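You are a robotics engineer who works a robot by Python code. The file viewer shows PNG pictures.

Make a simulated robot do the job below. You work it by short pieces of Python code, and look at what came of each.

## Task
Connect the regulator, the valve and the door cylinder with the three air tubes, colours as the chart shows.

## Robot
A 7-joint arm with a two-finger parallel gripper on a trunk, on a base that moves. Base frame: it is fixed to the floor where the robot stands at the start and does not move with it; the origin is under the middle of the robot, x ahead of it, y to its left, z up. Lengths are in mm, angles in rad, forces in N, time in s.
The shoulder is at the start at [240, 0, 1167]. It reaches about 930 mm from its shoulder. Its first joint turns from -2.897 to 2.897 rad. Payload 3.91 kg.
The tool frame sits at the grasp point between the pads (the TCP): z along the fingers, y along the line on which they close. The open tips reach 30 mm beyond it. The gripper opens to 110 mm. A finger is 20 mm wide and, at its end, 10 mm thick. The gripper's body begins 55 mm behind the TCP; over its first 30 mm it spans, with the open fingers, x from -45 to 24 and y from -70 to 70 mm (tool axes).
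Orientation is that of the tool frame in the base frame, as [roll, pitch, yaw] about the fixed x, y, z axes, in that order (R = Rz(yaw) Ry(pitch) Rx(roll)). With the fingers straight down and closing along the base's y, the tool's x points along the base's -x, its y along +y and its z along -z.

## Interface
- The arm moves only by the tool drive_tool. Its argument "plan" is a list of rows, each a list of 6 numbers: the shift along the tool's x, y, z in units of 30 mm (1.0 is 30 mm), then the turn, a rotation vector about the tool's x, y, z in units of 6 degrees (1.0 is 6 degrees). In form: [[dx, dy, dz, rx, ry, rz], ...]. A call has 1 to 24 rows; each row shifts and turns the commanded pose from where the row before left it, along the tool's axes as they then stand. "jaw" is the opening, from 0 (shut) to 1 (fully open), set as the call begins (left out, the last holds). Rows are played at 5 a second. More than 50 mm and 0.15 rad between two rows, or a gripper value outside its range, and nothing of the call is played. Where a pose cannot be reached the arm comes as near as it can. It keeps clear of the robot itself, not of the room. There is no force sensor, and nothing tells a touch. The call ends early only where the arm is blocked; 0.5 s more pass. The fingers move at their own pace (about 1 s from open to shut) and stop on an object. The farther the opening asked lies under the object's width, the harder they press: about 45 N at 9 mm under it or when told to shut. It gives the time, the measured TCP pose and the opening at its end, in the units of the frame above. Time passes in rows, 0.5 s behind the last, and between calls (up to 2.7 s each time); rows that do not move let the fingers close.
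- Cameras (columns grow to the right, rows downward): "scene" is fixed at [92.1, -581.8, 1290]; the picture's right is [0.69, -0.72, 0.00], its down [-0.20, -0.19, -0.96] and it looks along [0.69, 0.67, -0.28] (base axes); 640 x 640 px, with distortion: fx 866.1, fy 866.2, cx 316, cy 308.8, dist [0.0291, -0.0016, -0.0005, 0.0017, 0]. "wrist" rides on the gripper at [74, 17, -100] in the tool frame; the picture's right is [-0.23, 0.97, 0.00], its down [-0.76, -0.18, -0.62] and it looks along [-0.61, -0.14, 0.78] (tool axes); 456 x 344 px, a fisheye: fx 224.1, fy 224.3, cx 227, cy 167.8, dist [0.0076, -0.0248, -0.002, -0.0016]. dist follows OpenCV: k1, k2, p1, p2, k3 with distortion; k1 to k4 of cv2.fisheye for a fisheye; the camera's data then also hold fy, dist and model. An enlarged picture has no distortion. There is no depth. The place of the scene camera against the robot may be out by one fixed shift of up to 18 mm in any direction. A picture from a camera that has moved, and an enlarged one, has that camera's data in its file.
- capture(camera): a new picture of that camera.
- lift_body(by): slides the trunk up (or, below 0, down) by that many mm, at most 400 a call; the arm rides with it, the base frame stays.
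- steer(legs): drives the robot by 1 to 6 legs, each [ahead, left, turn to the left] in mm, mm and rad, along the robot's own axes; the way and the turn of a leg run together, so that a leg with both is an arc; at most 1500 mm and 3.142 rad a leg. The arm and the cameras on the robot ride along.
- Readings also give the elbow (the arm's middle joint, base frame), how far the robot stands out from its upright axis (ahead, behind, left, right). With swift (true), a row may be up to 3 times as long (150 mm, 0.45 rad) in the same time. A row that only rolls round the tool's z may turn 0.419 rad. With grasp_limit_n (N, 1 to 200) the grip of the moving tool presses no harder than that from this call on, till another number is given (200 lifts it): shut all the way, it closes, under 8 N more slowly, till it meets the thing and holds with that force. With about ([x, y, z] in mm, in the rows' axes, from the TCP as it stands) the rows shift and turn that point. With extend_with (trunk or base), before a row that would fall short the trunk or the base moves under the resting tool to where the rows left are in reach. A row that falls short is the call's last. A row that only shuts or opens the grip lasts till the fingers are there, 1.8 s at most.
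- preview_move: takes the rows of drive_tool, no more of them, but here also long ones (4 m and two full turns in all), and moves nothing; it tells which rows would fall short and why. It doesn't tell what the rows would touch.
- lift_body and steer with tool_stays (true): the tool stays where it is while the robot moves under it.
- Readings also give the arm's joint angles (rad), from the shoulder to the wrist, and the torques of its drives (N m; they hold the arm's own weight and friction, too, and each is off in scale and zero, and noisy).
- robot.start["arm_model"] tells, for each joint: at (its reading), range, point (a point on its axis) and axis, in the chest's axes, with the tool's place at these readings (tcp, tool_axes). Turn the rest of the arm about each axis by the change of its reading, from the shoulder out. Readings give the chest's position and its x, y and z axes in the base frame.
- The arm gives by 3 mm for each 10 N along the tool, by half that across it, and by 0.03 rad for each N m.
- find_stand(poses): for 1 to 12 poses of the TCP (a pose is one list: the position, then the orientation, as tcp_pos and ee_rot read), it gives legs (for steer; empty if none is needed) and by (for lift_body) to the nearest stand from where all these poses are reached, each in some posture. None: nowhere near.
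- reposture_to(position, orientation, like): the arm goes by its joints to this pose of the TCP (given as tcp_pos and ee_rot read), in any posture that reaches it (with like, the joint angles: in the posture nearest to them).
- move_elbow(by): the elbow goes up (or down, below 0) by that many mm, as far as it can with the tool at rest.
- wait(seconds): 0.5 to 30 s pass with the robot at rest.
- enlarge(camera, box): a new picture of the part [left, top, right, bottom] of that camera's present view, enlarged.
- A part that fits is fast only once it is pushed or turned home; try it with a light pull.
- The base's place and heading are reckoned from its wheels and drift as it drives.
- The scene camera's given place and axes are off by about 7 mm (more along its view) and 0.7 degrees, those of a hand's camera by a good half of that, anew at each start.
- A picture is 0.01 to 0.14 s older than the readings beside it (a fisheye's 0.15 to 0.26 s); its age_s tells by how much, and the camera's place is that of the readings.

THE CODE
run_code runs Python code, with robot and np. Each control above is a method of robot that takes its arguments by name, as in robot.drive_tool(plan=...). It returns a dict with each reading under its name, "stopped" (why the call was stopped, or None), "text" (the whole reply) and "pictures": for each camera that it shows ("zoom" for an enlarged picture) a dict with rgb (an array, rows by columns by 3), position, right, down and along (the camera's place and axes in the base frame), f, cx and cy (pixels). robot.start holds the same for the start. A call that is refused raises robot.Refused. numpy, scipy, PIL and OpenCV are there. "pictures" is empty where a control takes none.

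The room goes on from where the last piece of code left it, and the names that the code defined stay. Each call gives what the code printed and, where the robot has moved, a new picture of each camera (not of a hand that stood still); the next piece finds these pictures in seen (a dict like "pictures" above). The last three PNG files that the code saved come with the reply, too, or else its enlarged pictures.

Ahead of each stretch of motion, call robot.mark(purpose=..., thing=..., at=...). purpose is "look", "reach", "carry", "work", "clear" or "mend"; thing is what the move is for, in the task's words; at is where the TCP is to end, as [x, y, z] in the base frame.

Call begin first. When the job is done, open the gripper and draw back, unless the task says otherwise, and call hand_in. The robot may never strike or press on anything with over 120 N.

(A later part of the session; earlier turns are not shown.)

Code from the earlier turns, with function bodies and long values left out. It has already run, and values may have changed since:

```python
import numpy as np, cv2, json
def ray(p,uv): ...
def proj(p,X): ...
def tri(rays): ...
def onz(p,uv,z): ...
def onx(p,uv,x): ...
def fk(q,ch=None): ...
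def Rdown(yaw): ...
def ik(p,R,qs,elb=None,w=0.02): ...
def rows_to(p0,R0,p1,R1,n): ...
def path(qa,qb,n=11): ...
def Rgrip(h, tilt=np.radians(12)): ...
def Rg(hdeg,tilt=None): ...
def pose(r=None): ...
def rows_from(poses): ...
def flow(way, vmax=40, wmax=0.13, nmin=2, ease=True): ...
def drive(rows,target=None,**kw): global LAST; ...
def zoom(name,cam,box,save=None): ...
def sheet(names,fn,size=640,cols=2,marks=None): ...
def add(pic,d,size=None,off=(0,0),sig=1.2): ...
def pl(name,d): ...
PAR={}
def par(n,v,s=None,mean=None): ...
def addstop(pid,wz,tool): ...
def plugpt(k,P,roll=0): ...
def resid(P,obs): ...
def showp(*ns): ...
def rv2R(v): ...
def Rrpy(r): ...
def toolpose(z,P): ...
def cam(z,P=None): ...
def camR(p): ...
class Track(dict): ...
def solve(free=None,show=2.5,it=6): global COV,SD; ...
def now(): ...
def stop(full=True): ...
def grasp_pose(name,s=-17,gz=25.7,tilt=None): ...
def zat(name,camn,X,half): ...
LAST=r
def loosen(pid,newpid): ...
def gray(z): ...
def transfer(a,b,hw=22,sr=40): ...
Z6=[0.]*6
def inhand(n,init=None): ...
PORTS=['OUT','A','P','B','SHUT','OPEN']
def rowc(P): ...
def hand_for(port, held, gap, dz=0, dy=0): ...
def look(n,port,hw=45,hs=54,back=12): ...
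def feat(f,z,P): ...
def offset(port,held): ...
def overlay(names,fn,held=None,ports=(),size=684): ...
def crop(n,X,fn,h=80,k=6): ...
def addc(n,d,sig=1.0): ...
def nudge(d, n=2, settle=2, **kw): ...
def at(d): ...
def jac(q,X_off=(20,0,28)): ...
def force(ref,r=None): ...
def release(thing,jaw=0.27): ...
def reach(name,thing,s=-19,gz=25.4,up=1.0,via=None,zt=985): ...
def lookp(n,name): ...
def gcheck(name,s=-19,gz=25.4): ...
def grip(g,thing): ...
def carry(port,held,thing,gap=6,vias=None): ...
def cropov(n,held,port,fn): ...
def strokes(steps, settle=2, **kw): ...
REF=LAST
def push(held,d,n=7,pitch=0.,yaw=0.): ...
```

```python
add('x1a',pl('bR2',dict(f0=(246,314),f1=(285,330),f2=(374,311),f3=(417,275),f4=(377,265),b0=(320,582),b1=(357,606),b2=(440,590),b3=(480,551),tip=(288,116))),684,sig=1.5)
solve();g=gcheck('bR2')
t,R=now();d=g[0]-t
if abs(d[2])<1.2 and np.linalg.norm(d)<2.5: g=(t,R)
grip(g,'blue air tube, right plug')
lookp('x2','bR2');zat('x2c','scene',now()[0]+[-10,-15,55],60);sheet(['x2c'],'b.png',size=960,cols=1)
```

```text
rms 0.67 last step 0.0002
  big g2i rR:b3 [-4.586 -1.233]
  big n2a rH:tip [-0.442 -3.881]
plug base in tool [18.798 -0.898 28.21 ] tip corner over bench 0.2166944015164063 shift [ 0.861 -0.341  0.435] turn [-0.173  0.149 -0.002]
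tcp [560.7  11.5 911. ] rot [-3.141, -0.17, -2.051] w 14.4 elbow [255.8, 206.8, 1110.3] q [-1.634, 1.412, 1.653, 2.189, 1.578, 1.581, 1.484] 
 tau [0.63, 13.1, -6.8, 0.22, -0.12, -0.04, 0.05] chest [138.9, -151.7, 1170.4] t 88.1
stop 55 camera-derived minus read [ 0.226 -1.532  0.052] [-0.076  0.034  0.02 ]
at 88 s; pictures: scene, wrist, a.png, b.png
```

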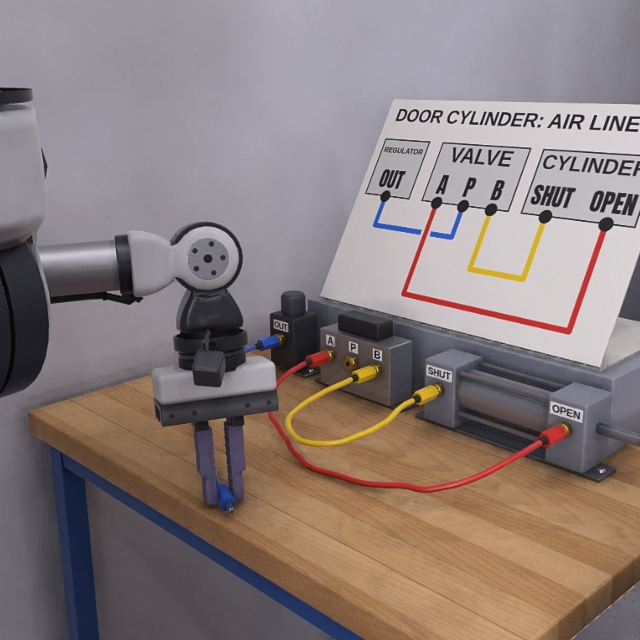

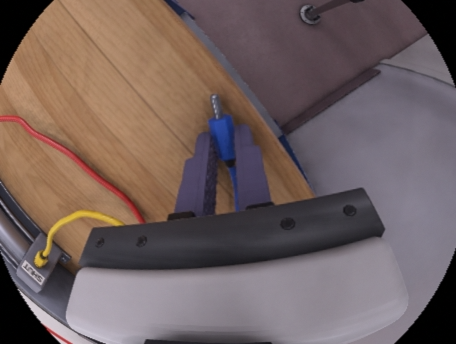

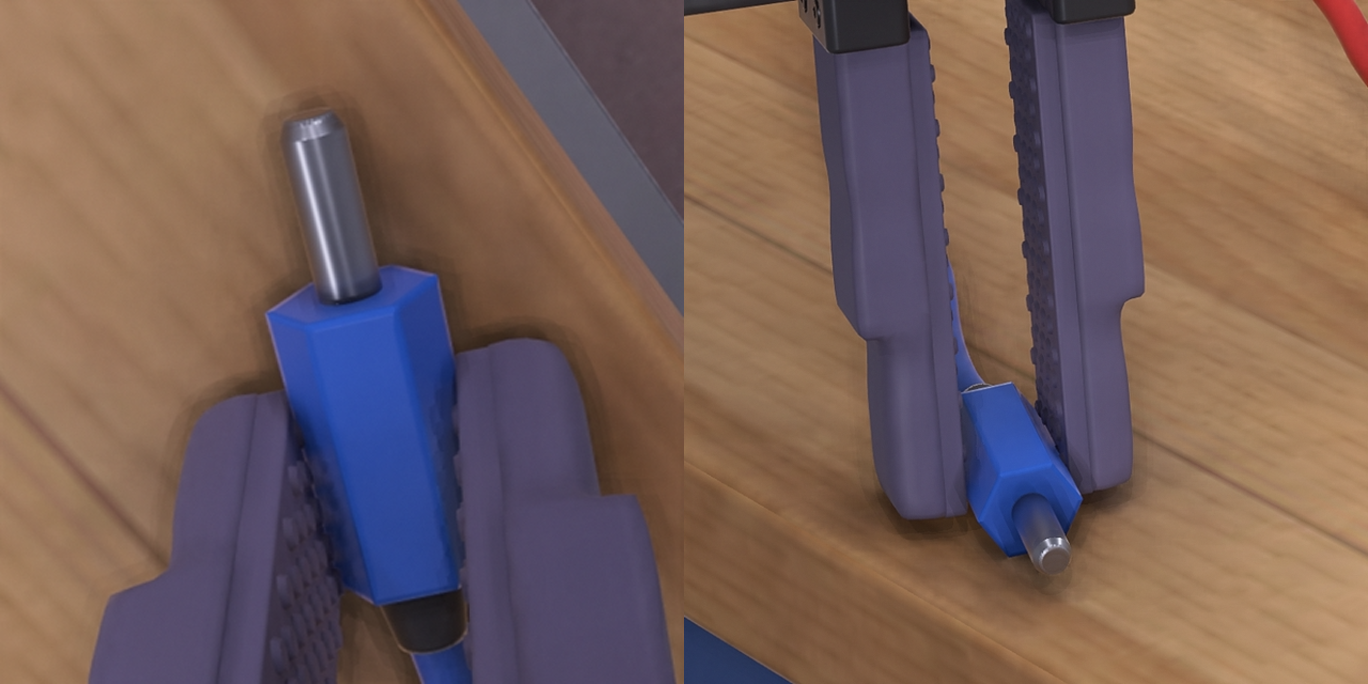

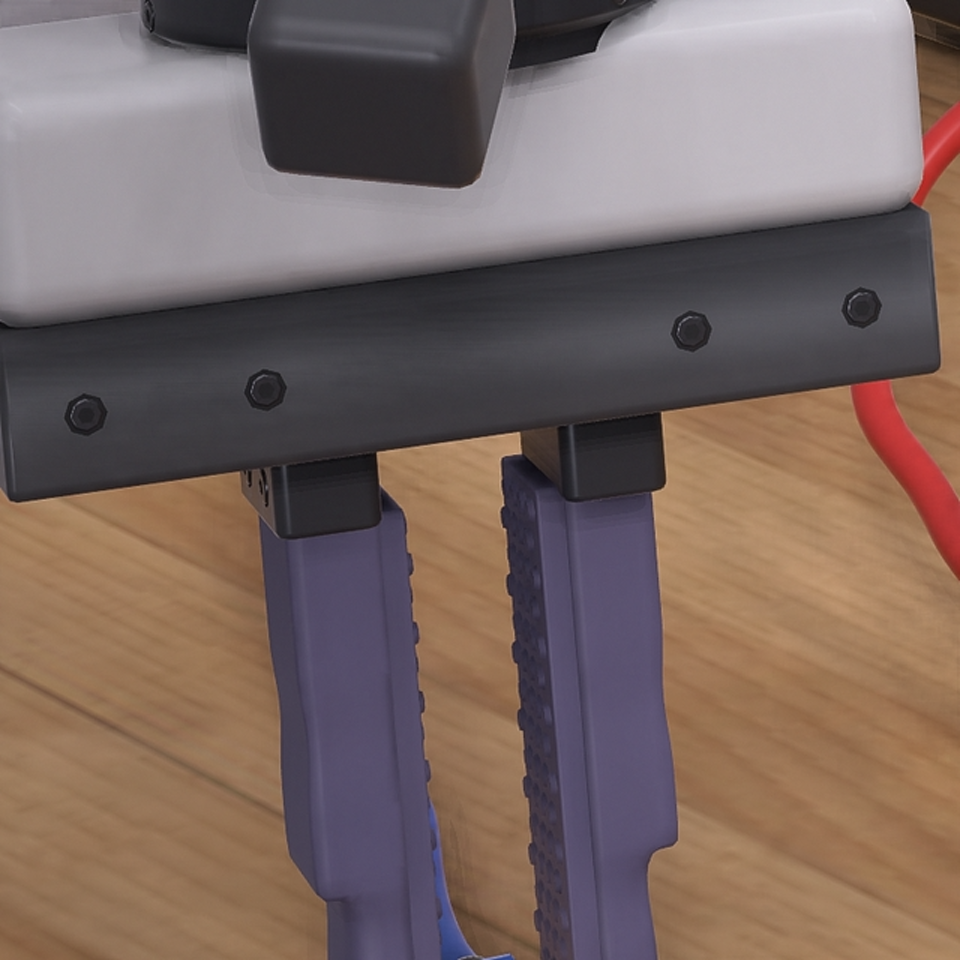

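```python
inhand('bH')
add('x2a',pl('bH',dict(f0=(265,313),f1=(305,329),f2=(393,310),f3=(437,274),f4=(396,264),b1=(377,605),b2=(460,588),tip=(310,116))),684,sig=1.5)
add('x2b',pl('bH',dict(f1=(1052,463),f2=(1000,475),f3=(979,520),f4=(1006,557),f0=(1083,498),b1=(1012,383),b2=(961,393),tip=(1055,560))),684,(684,0),sig=1.5)
add('x2c',{'T:s+a':(86,414),'T:s+b':(266,389),'T:s-b':(691,331),'T:s-a':(862,307)},960)
solve();showp('bH','P')
carry('P','bH','blue air tube to port P',gap=5,vias=[(np.array([625,38,972.]),Rg(-88)),(np.array([700,76,980.]),Rg(-46))])
look('y1','P',hw=38,back=10);crop('y1b',PAR['P']-[3,0,0],'b.png')
```

```text
rms 0.66 last step 0.0001
  big g2i rR:b3 [-4.589 -1.243]
  big n2a rH:tip [-0.447 -3.88 ]
bH [18.711  0.189 28.147  0.033 -0.159  0.005] +- [0.167 0.096 0.439 0.011 0.007 0.005]
P [834.354  91.655 927.453] +- [0.366 0.365 0.48 ]
20 every row is in reach
tcp [790.7  92.9 951.1] rot [-3.138, -0.159, -0.031] w 14.4 elbow [405.2, 169.9, 1144.2] q [-1.199, 1.501, 1.541, 1.508, 1.689, 1.445, -0.281] 
 tau [0.81, 19.84, -8.77, -0.49, -0.02, -0.17, 0.08] chest [139.2, -151.7, 1170.4] t 92.3
 off target [ 0.25  -0.6   -1.181] [ 0.201 -0.005  0.281]
stop 56 camera-derived minus read [-0.713 -1.664 -1.094] [-0.051 -0.084 -0.009]
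at 92 s; pictures: scene, wrist, a.png, b.png
```

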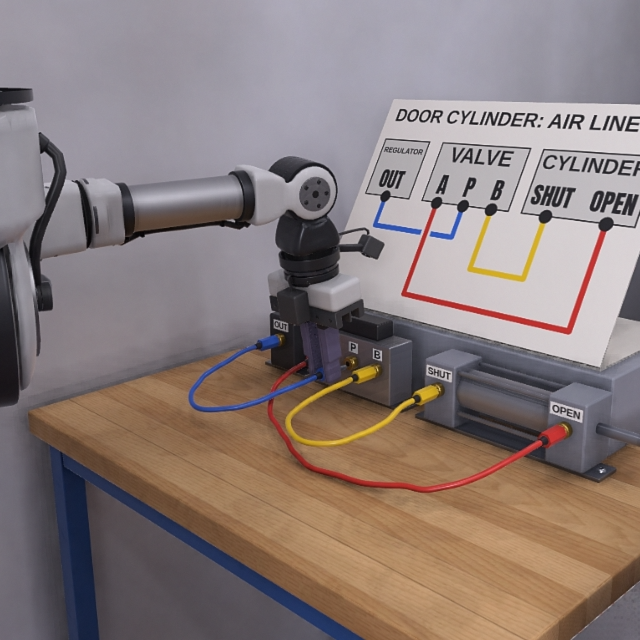

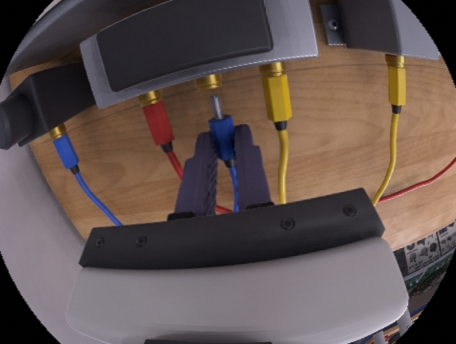

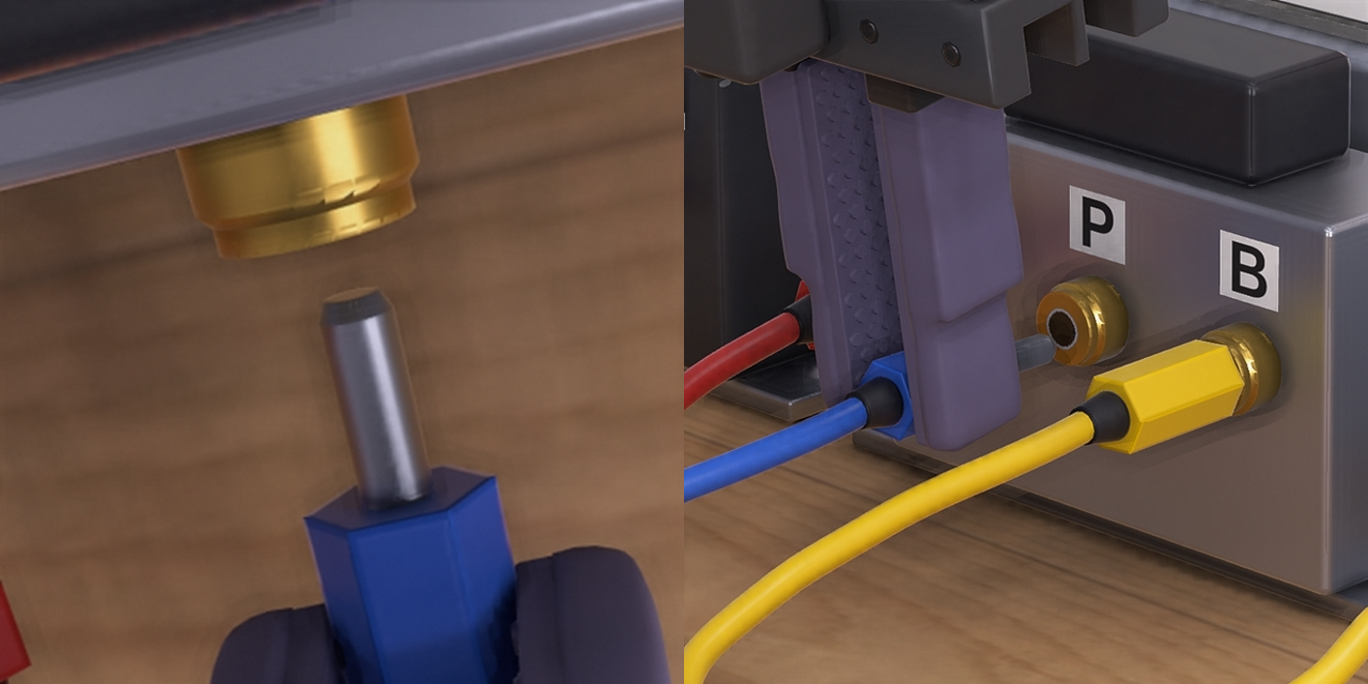

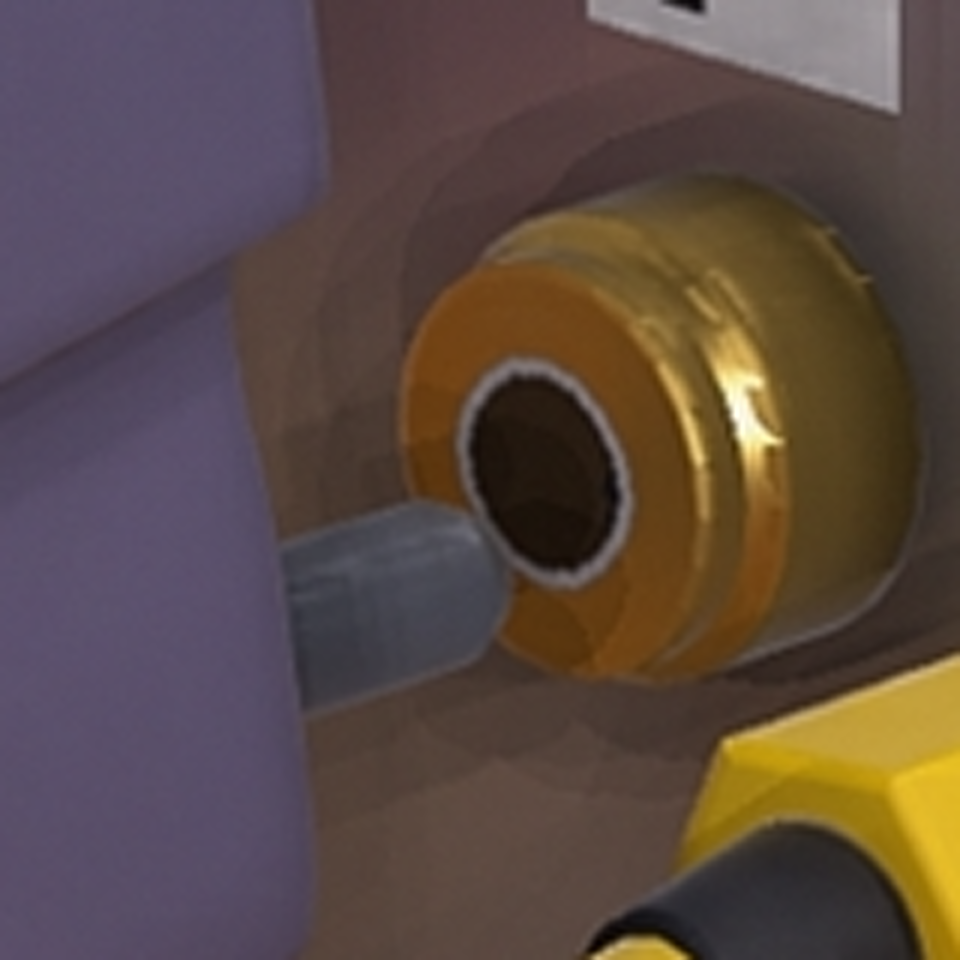

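```python
inhand('bH2',PAR['bH'].copy())
addc('y1b',{'bH2:tip':(464,573),'P':(545,474)})
add('y1b',{'T:r+a':(951,54),'T:r+b':(869,30)},684,(684,0))
add('y1b',{'bH2:b1':(874,360),'bH2:b4':(898,440)},684,(684,0),sig=2.5)
add('y1a',{'P':(318,234),'bH2:tip':(352,295),'bH2:f0':(304,517),'bH2:f1':(349,533),'bH2:f2':(448,512),'bH2:f3':(495,476),'bH2:f4':(445,466)},684,sig=1.5)
solve();showp('bH','bH2','P','st56')
o=offset('P','bH2')
assert np.abs(o[1:]).max()<3.5 and -8<o[0]<-3
d=[-o[0]-0.9,-o[1]*0.9,-o[2]]
robot.mark(purpose='work',thing='push the blue air tube into port P',at=at(d))
nudge(d,n=1)
look('y2','P',hw=38,back=8);crop('y2b',PAR['P'],'b.png')
```

```text
rms 0.66 last step 0.0004
  big g2i rR:b3 [-4.605 -1.25 ]
  big n2a rH:tip [-0.449 -3.898]
bH [18.709  0.188 28.145  0.034 -0.159  0.005] +- [0.167 0.096 0.437 0.011 0.007 0.005]
bH2 [18.541  0.197 28.27   0.06  -0.173  0.014] +- [0.155 0.106 0.474 0.015 0.009 0.008]
P [834.331  91.603 927.385] +- [0.304 0.292 0.457]
st56 [-0.03   0.111 -0.229  0.    -0.     0.   ] +- [0.295 0.284 0.254 0.002 0.002 0.002]
tip - mouth (along,left,up) [-5.189 -1.13  -2.223]  axis yaw,pitch-up deg [-0.196 -0.728]
tcp [795.8  92.8 953.3] rot [-3.138, -0.159, -0.032] w 14.4 elbow [408.8, 167.3, 1145.7] q [-1.187, 1.504, 1.538, 1.485, 1.684, 1.447, -0.271] 
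 tau [0.15, 20.3, -8.88, -0.1, 0.11, -0.27, -0.01] chest [139.1, -151.7, 1170.4] t 93.0
 off target [ 1.16  -0.223  0.753] [-0.002  0.049 -0.068]
stop 57 camera-derived minus read [-2.028  0.175 -0.097] [-0.15  -0.053 -0.084]
at 93 s; pictures: scene, wrist, a.png, b.png
```

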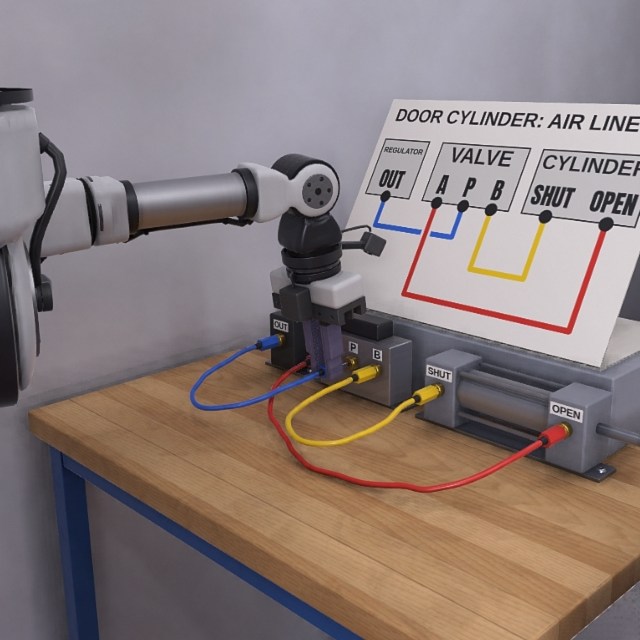

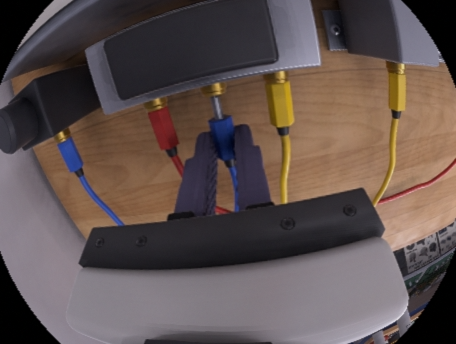

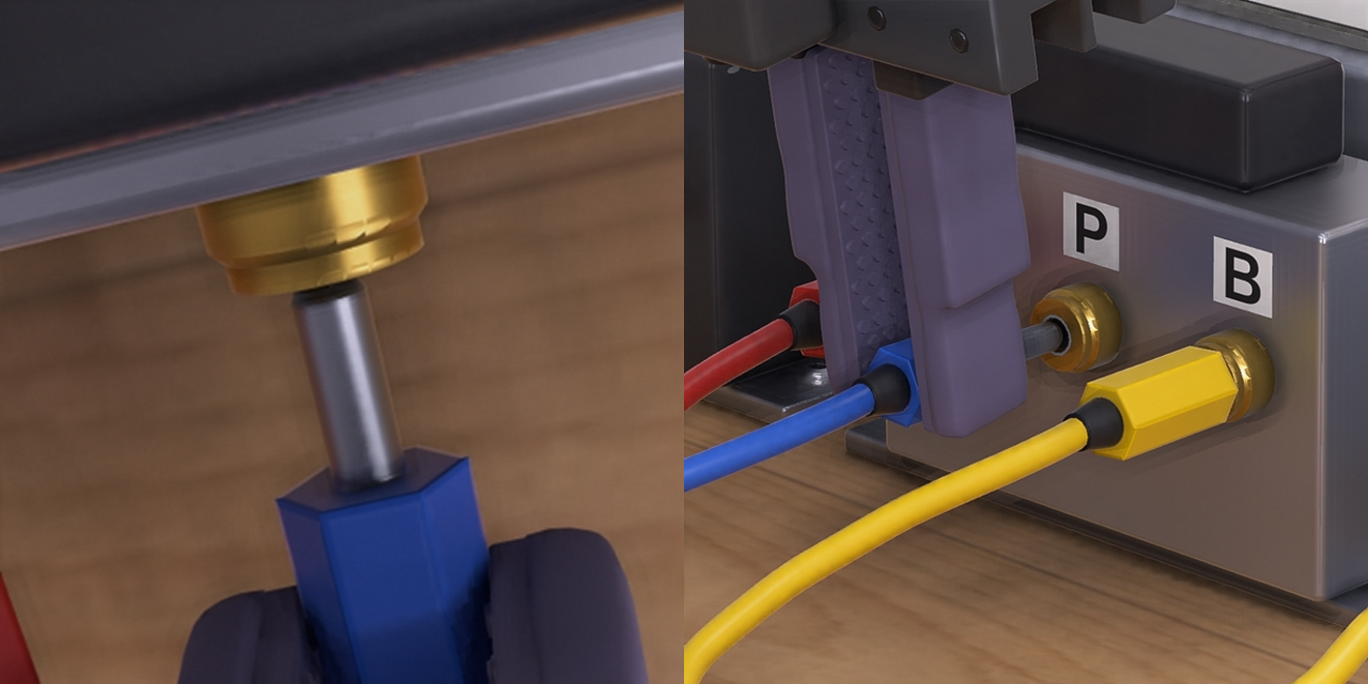

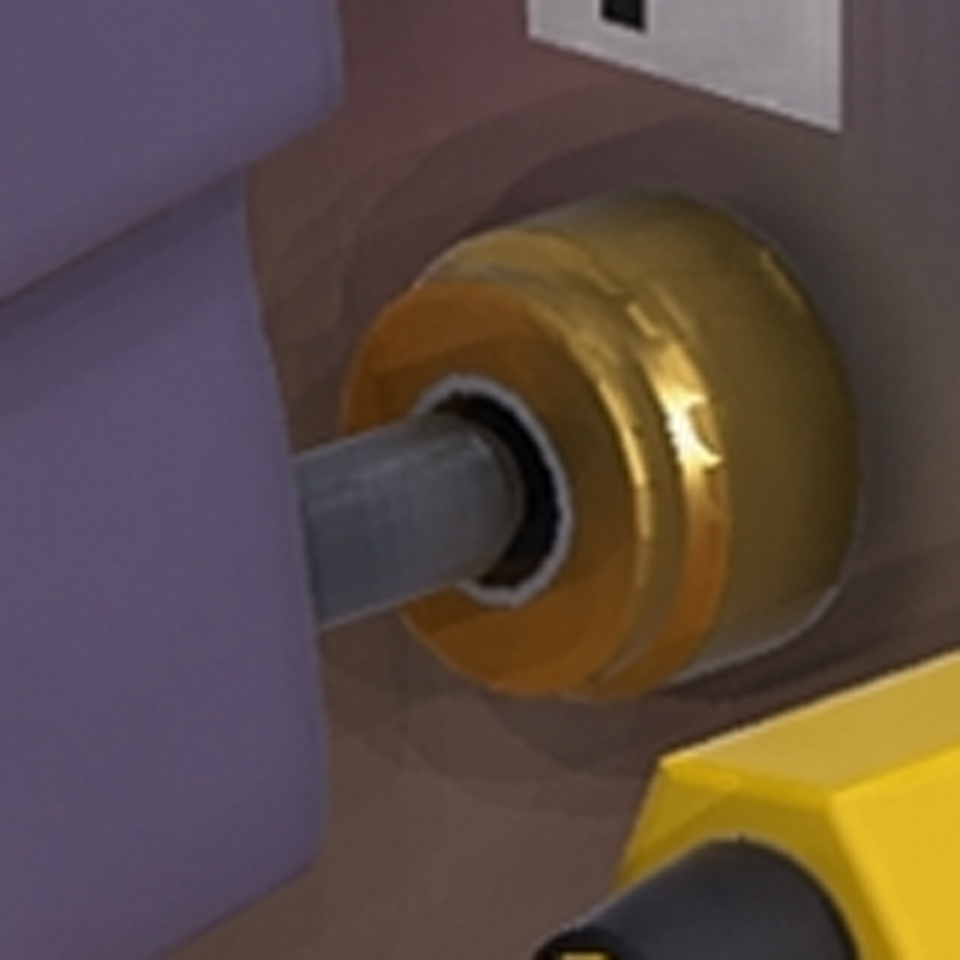

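```python
REF=LAST
robot.mark(purpose='work',thing='push the blue air tube home in port P',at=at([16.5,0,0]))
push('bH2',[24,-0.2,0.0],pitch=0.6);print('F',force(REF))
look('y3','P',hw=38,back=8)
```

```text
tcp [811.1  93.1 952.8] rot [3.138, -0.146, -0.036] w 14.4 elbow [425.2, 156.3, 1148.2] q [-1.127, 1.506, 1.534, 1.395, 1.67, 1.452, -0.236] 
 tau [4.97, 24.19, -12.93, -3.06, 2.34, -4.61, -0.09] chest [139.1, -151.3, 1170.5] t 94.9
 off target [-7.397  1.369 -0.044] [-0.28   1.384 -0.252]
stop 58 camera-derived minus read [-0.162 -1.442  0.53 ] [-0.088  0.02   0.014]
F [21.258  4.857  0.027]
at 95 s; pictures: scene, wrist, a.png
```

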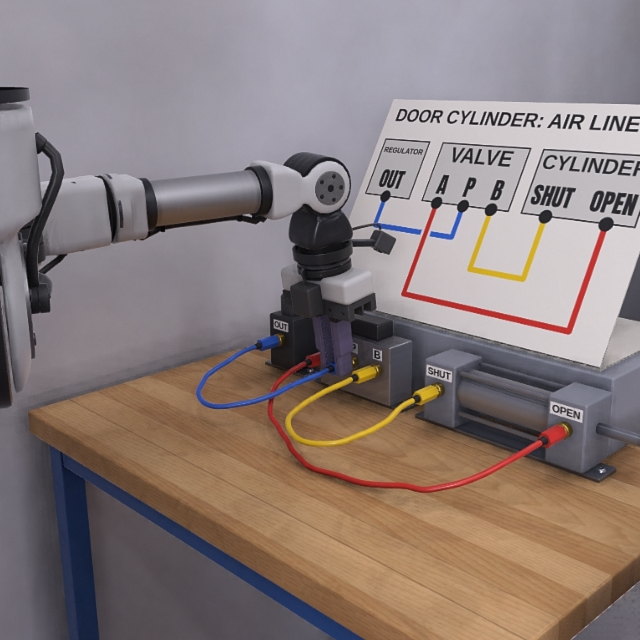

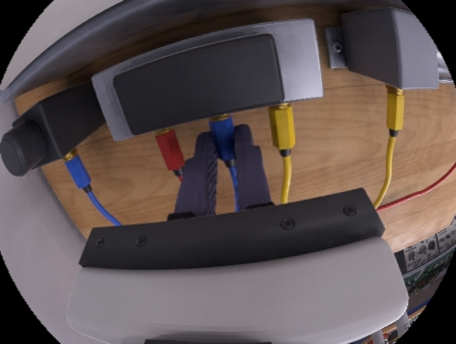

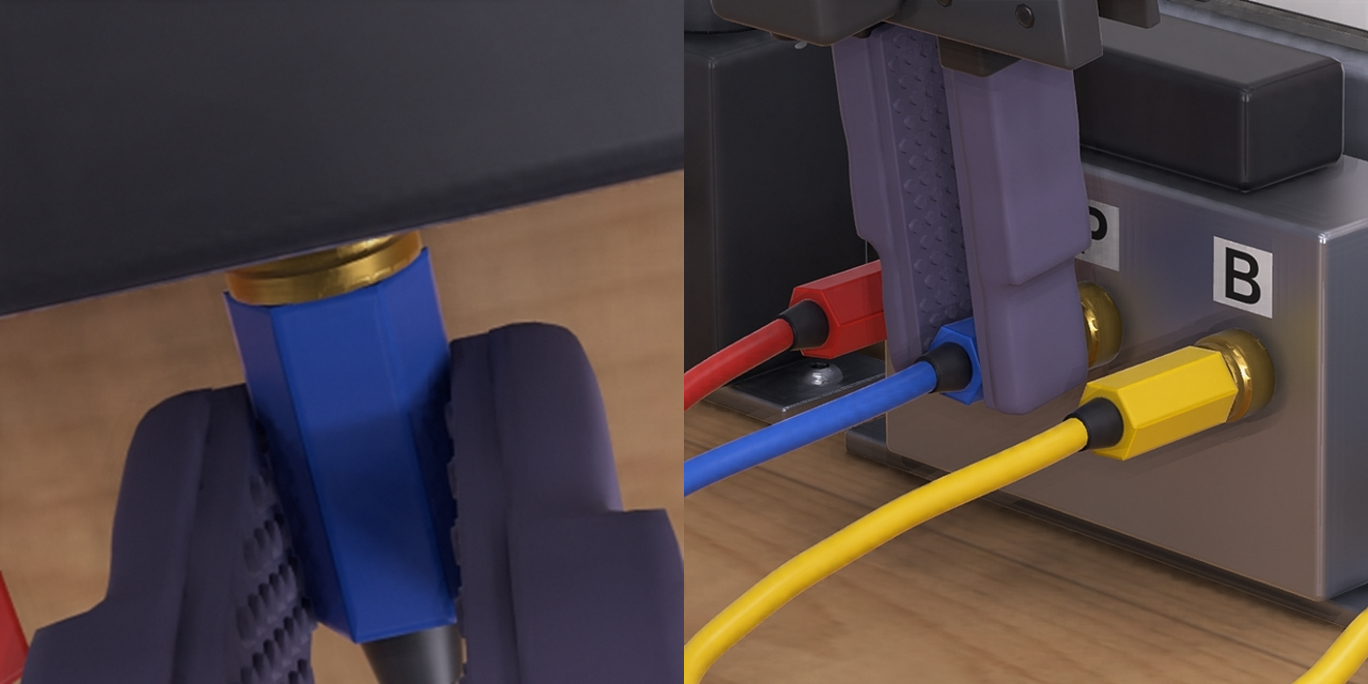

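```python
robot.mark(purpose='work',thing='light pull on the blue air tube at port P',at=at([-1,0,0]))
nudge([-11.2,0,0],n=3);print('F',force(REF))
look('y4','P',hw=38,back=8)
```

```text
tcp [810.9  91.9 951. ] rot [3.14, -0.174, -0.035] w 14.4 elbow [419.1, 159.6, 1147.5] q [-1.154, 1.504, 1.534, 1.435, 1.684, 1.428, -0.25] 
 tau [-2.98, 20.89, -8.17, -0.76, 0.08, 1.34, -0.02] chest [140.5, -151.4, 1170.7] t 96.0
 off target [11.072 -0.93  -2.065] [ 0.1   -1.617  0.069]
stop 59 camera-derived minus read [-1.013 -1.07   0.469] [-0.028 -0.098 -0.116]
F [-7.415  1.819  1.846]
at 96 s; pictures: scene, wrist, a.png
```

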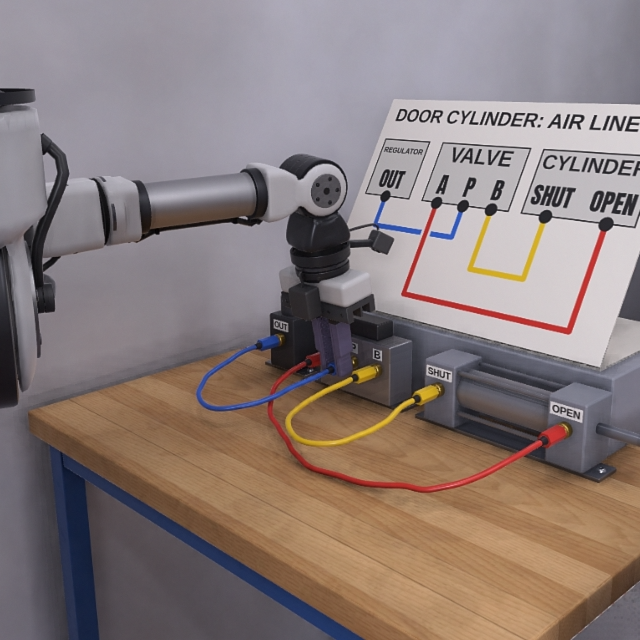

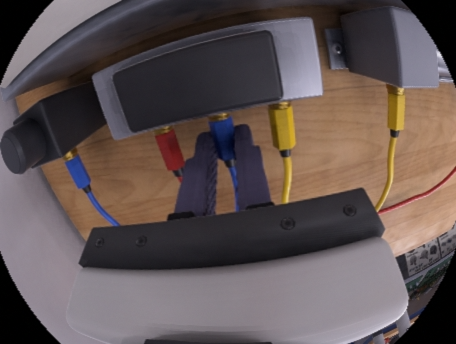

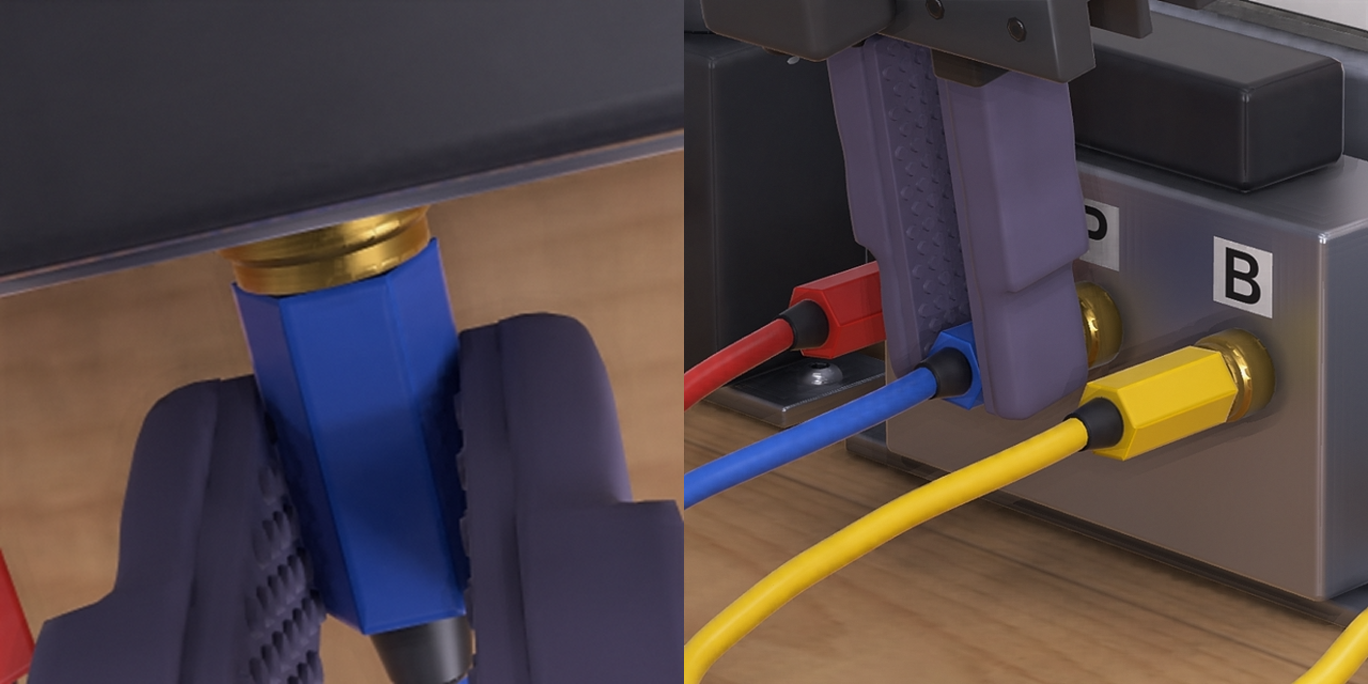

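```python
t,R=release('blue air tube at port P',jaw=0.24)
end=(np.array([765,70,1075.]),Rg(-2.5))
robot.mark(purpose='clear',thing='draw back from the air tubes',at=[float(x) for x in end[0]])
m=(t+[-6,0,40],R)
drive(flow([(t,R),m],vmax=20,nmin=2,ease=False))
drive(flow([m,end],vmax=30)+[Z6]*2,end,jaw=1.0);stop()
for i,p_ in enumerate(PORTS):
    zat('f%dw'%i,'wrist',PAR[p_]+[-8,0,0],26)
sheet(['f%dw'%i for i in range(6)],'a.png',size=456,cols=3)
zoom('fs1','scene',[245,300,395,450]);zoom('fs2','scene',[395,340,505,450]);zoom('fs3','scene',[505,380,615,490]);zoom('fs4','scene',[180,90,640,550])
sheet(['fs1','fs2','fs3','fs4'],'b.png',size=684)
```

```text
tcp [808.9  95.1 953.9] rot [-3.141, -0.164, -0.038] w 26.1 elbow [419.6, 159.6, 1148.9] q [-1.155, 1.506, 1.534, 1.431, 1.679, 1.438, -0.243] 
 tau [1.04, 20.88, -8.41, -0.52, 0.0, -0.11, 0.03] chest [140.5, -151.8, 1169.4] t 97.0
stop 60 camera-derived minus read [-1.74  -2.155 -1.367] [-0.182  0.024  0.004]
tcp [800.4  93.  994.4] rot [-3.141, -0.164, -0.038] w 26.1 elbow [412.5, 167.3, 1166.8] q [-1.173, 1.559, 1.492, 1.468, 1.632, 1.491, -0.262] 
 tau [1.29, 19.72, -8.8, -1.13, 0.01, -0.16, 0.03] chest [140.4, -151.8, 1169.4] t 98.0
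tcp [ 764.1   68.  1073.8] rot [-3.14, -0.174, -0.04] w 109.9 elbow [391.7, 174.4, 1209.2] q [-1.241, 1.651, 1.377, 1.625, 1.543, 1.597, -0.36] 
 tau [1.0, 19.01, -8.82, -1.51, -0.04, -0.12, 0.07] chest [140.4, -151.8, 1169.4] t 99.7
 off target [-0.9 -2.  -1.2] [0.091 0.027 0.224]
stop 62 camera-derived minus read [-1.643 -0.789  0.334] [ 0.042 -0.111  0.041]
at 100 s; pictures: scene, wrist, a.png, b.png
```

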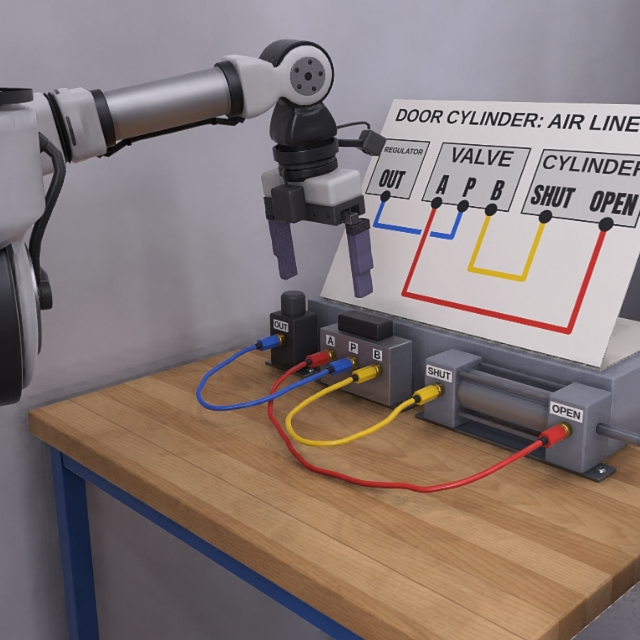

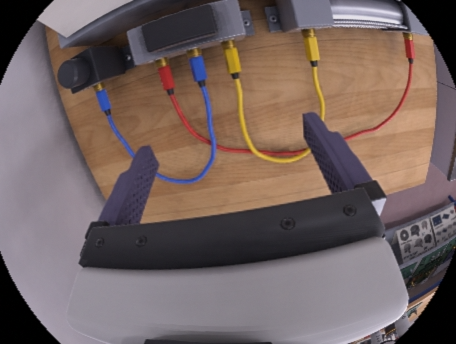

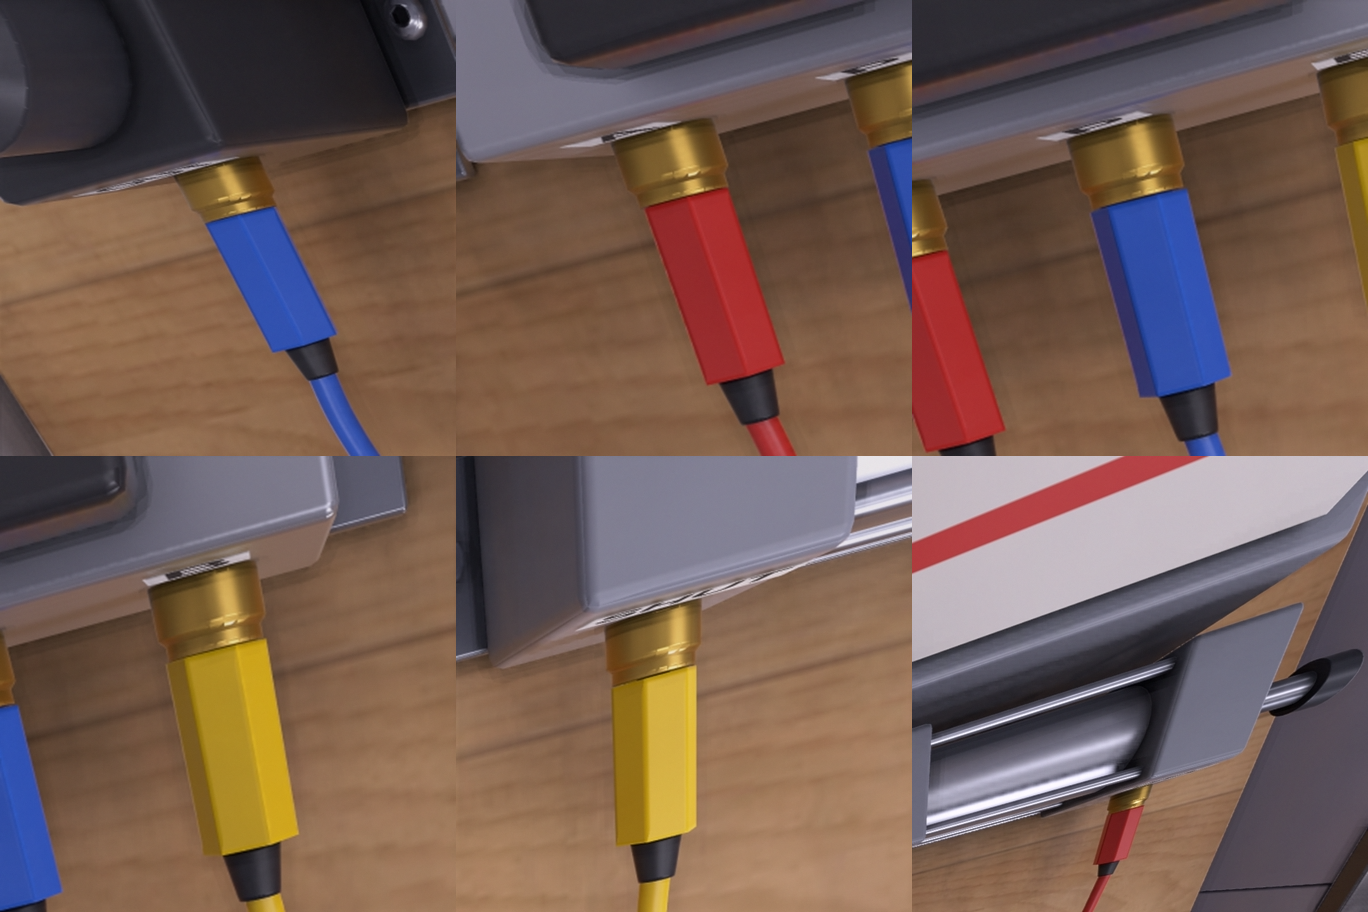

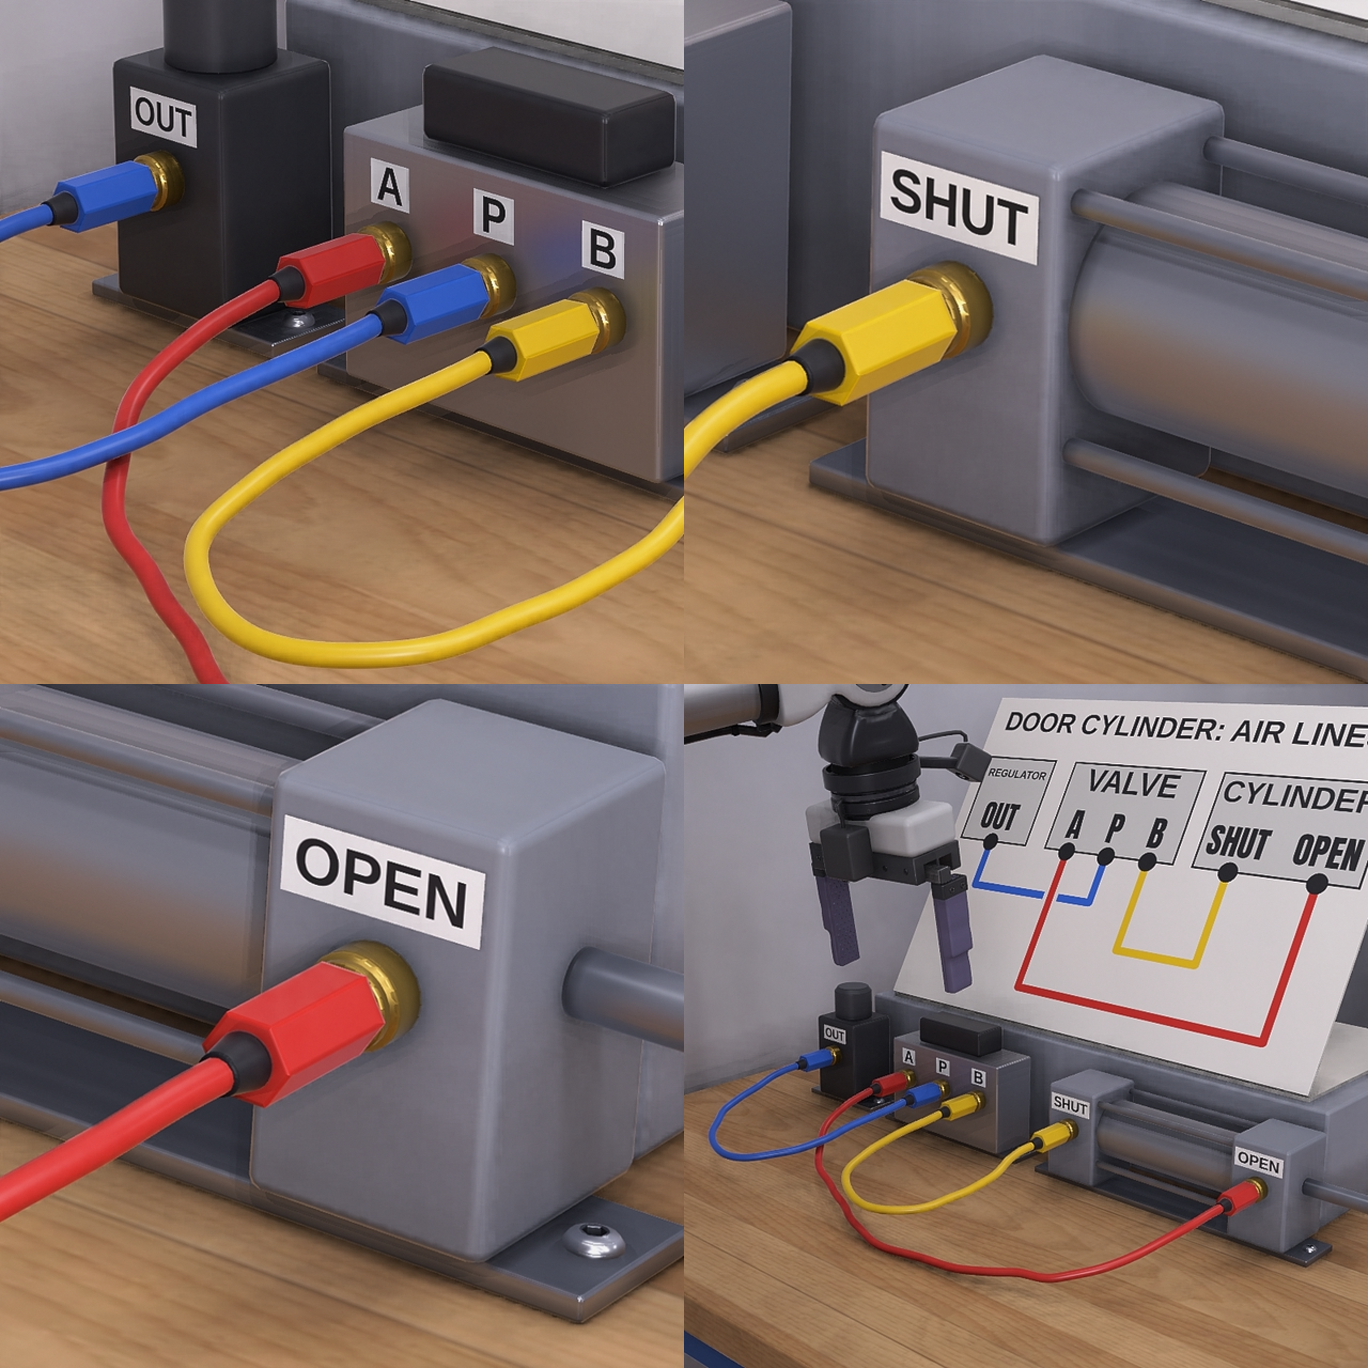

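Request:
hand_in()

```text
Handed in.
```

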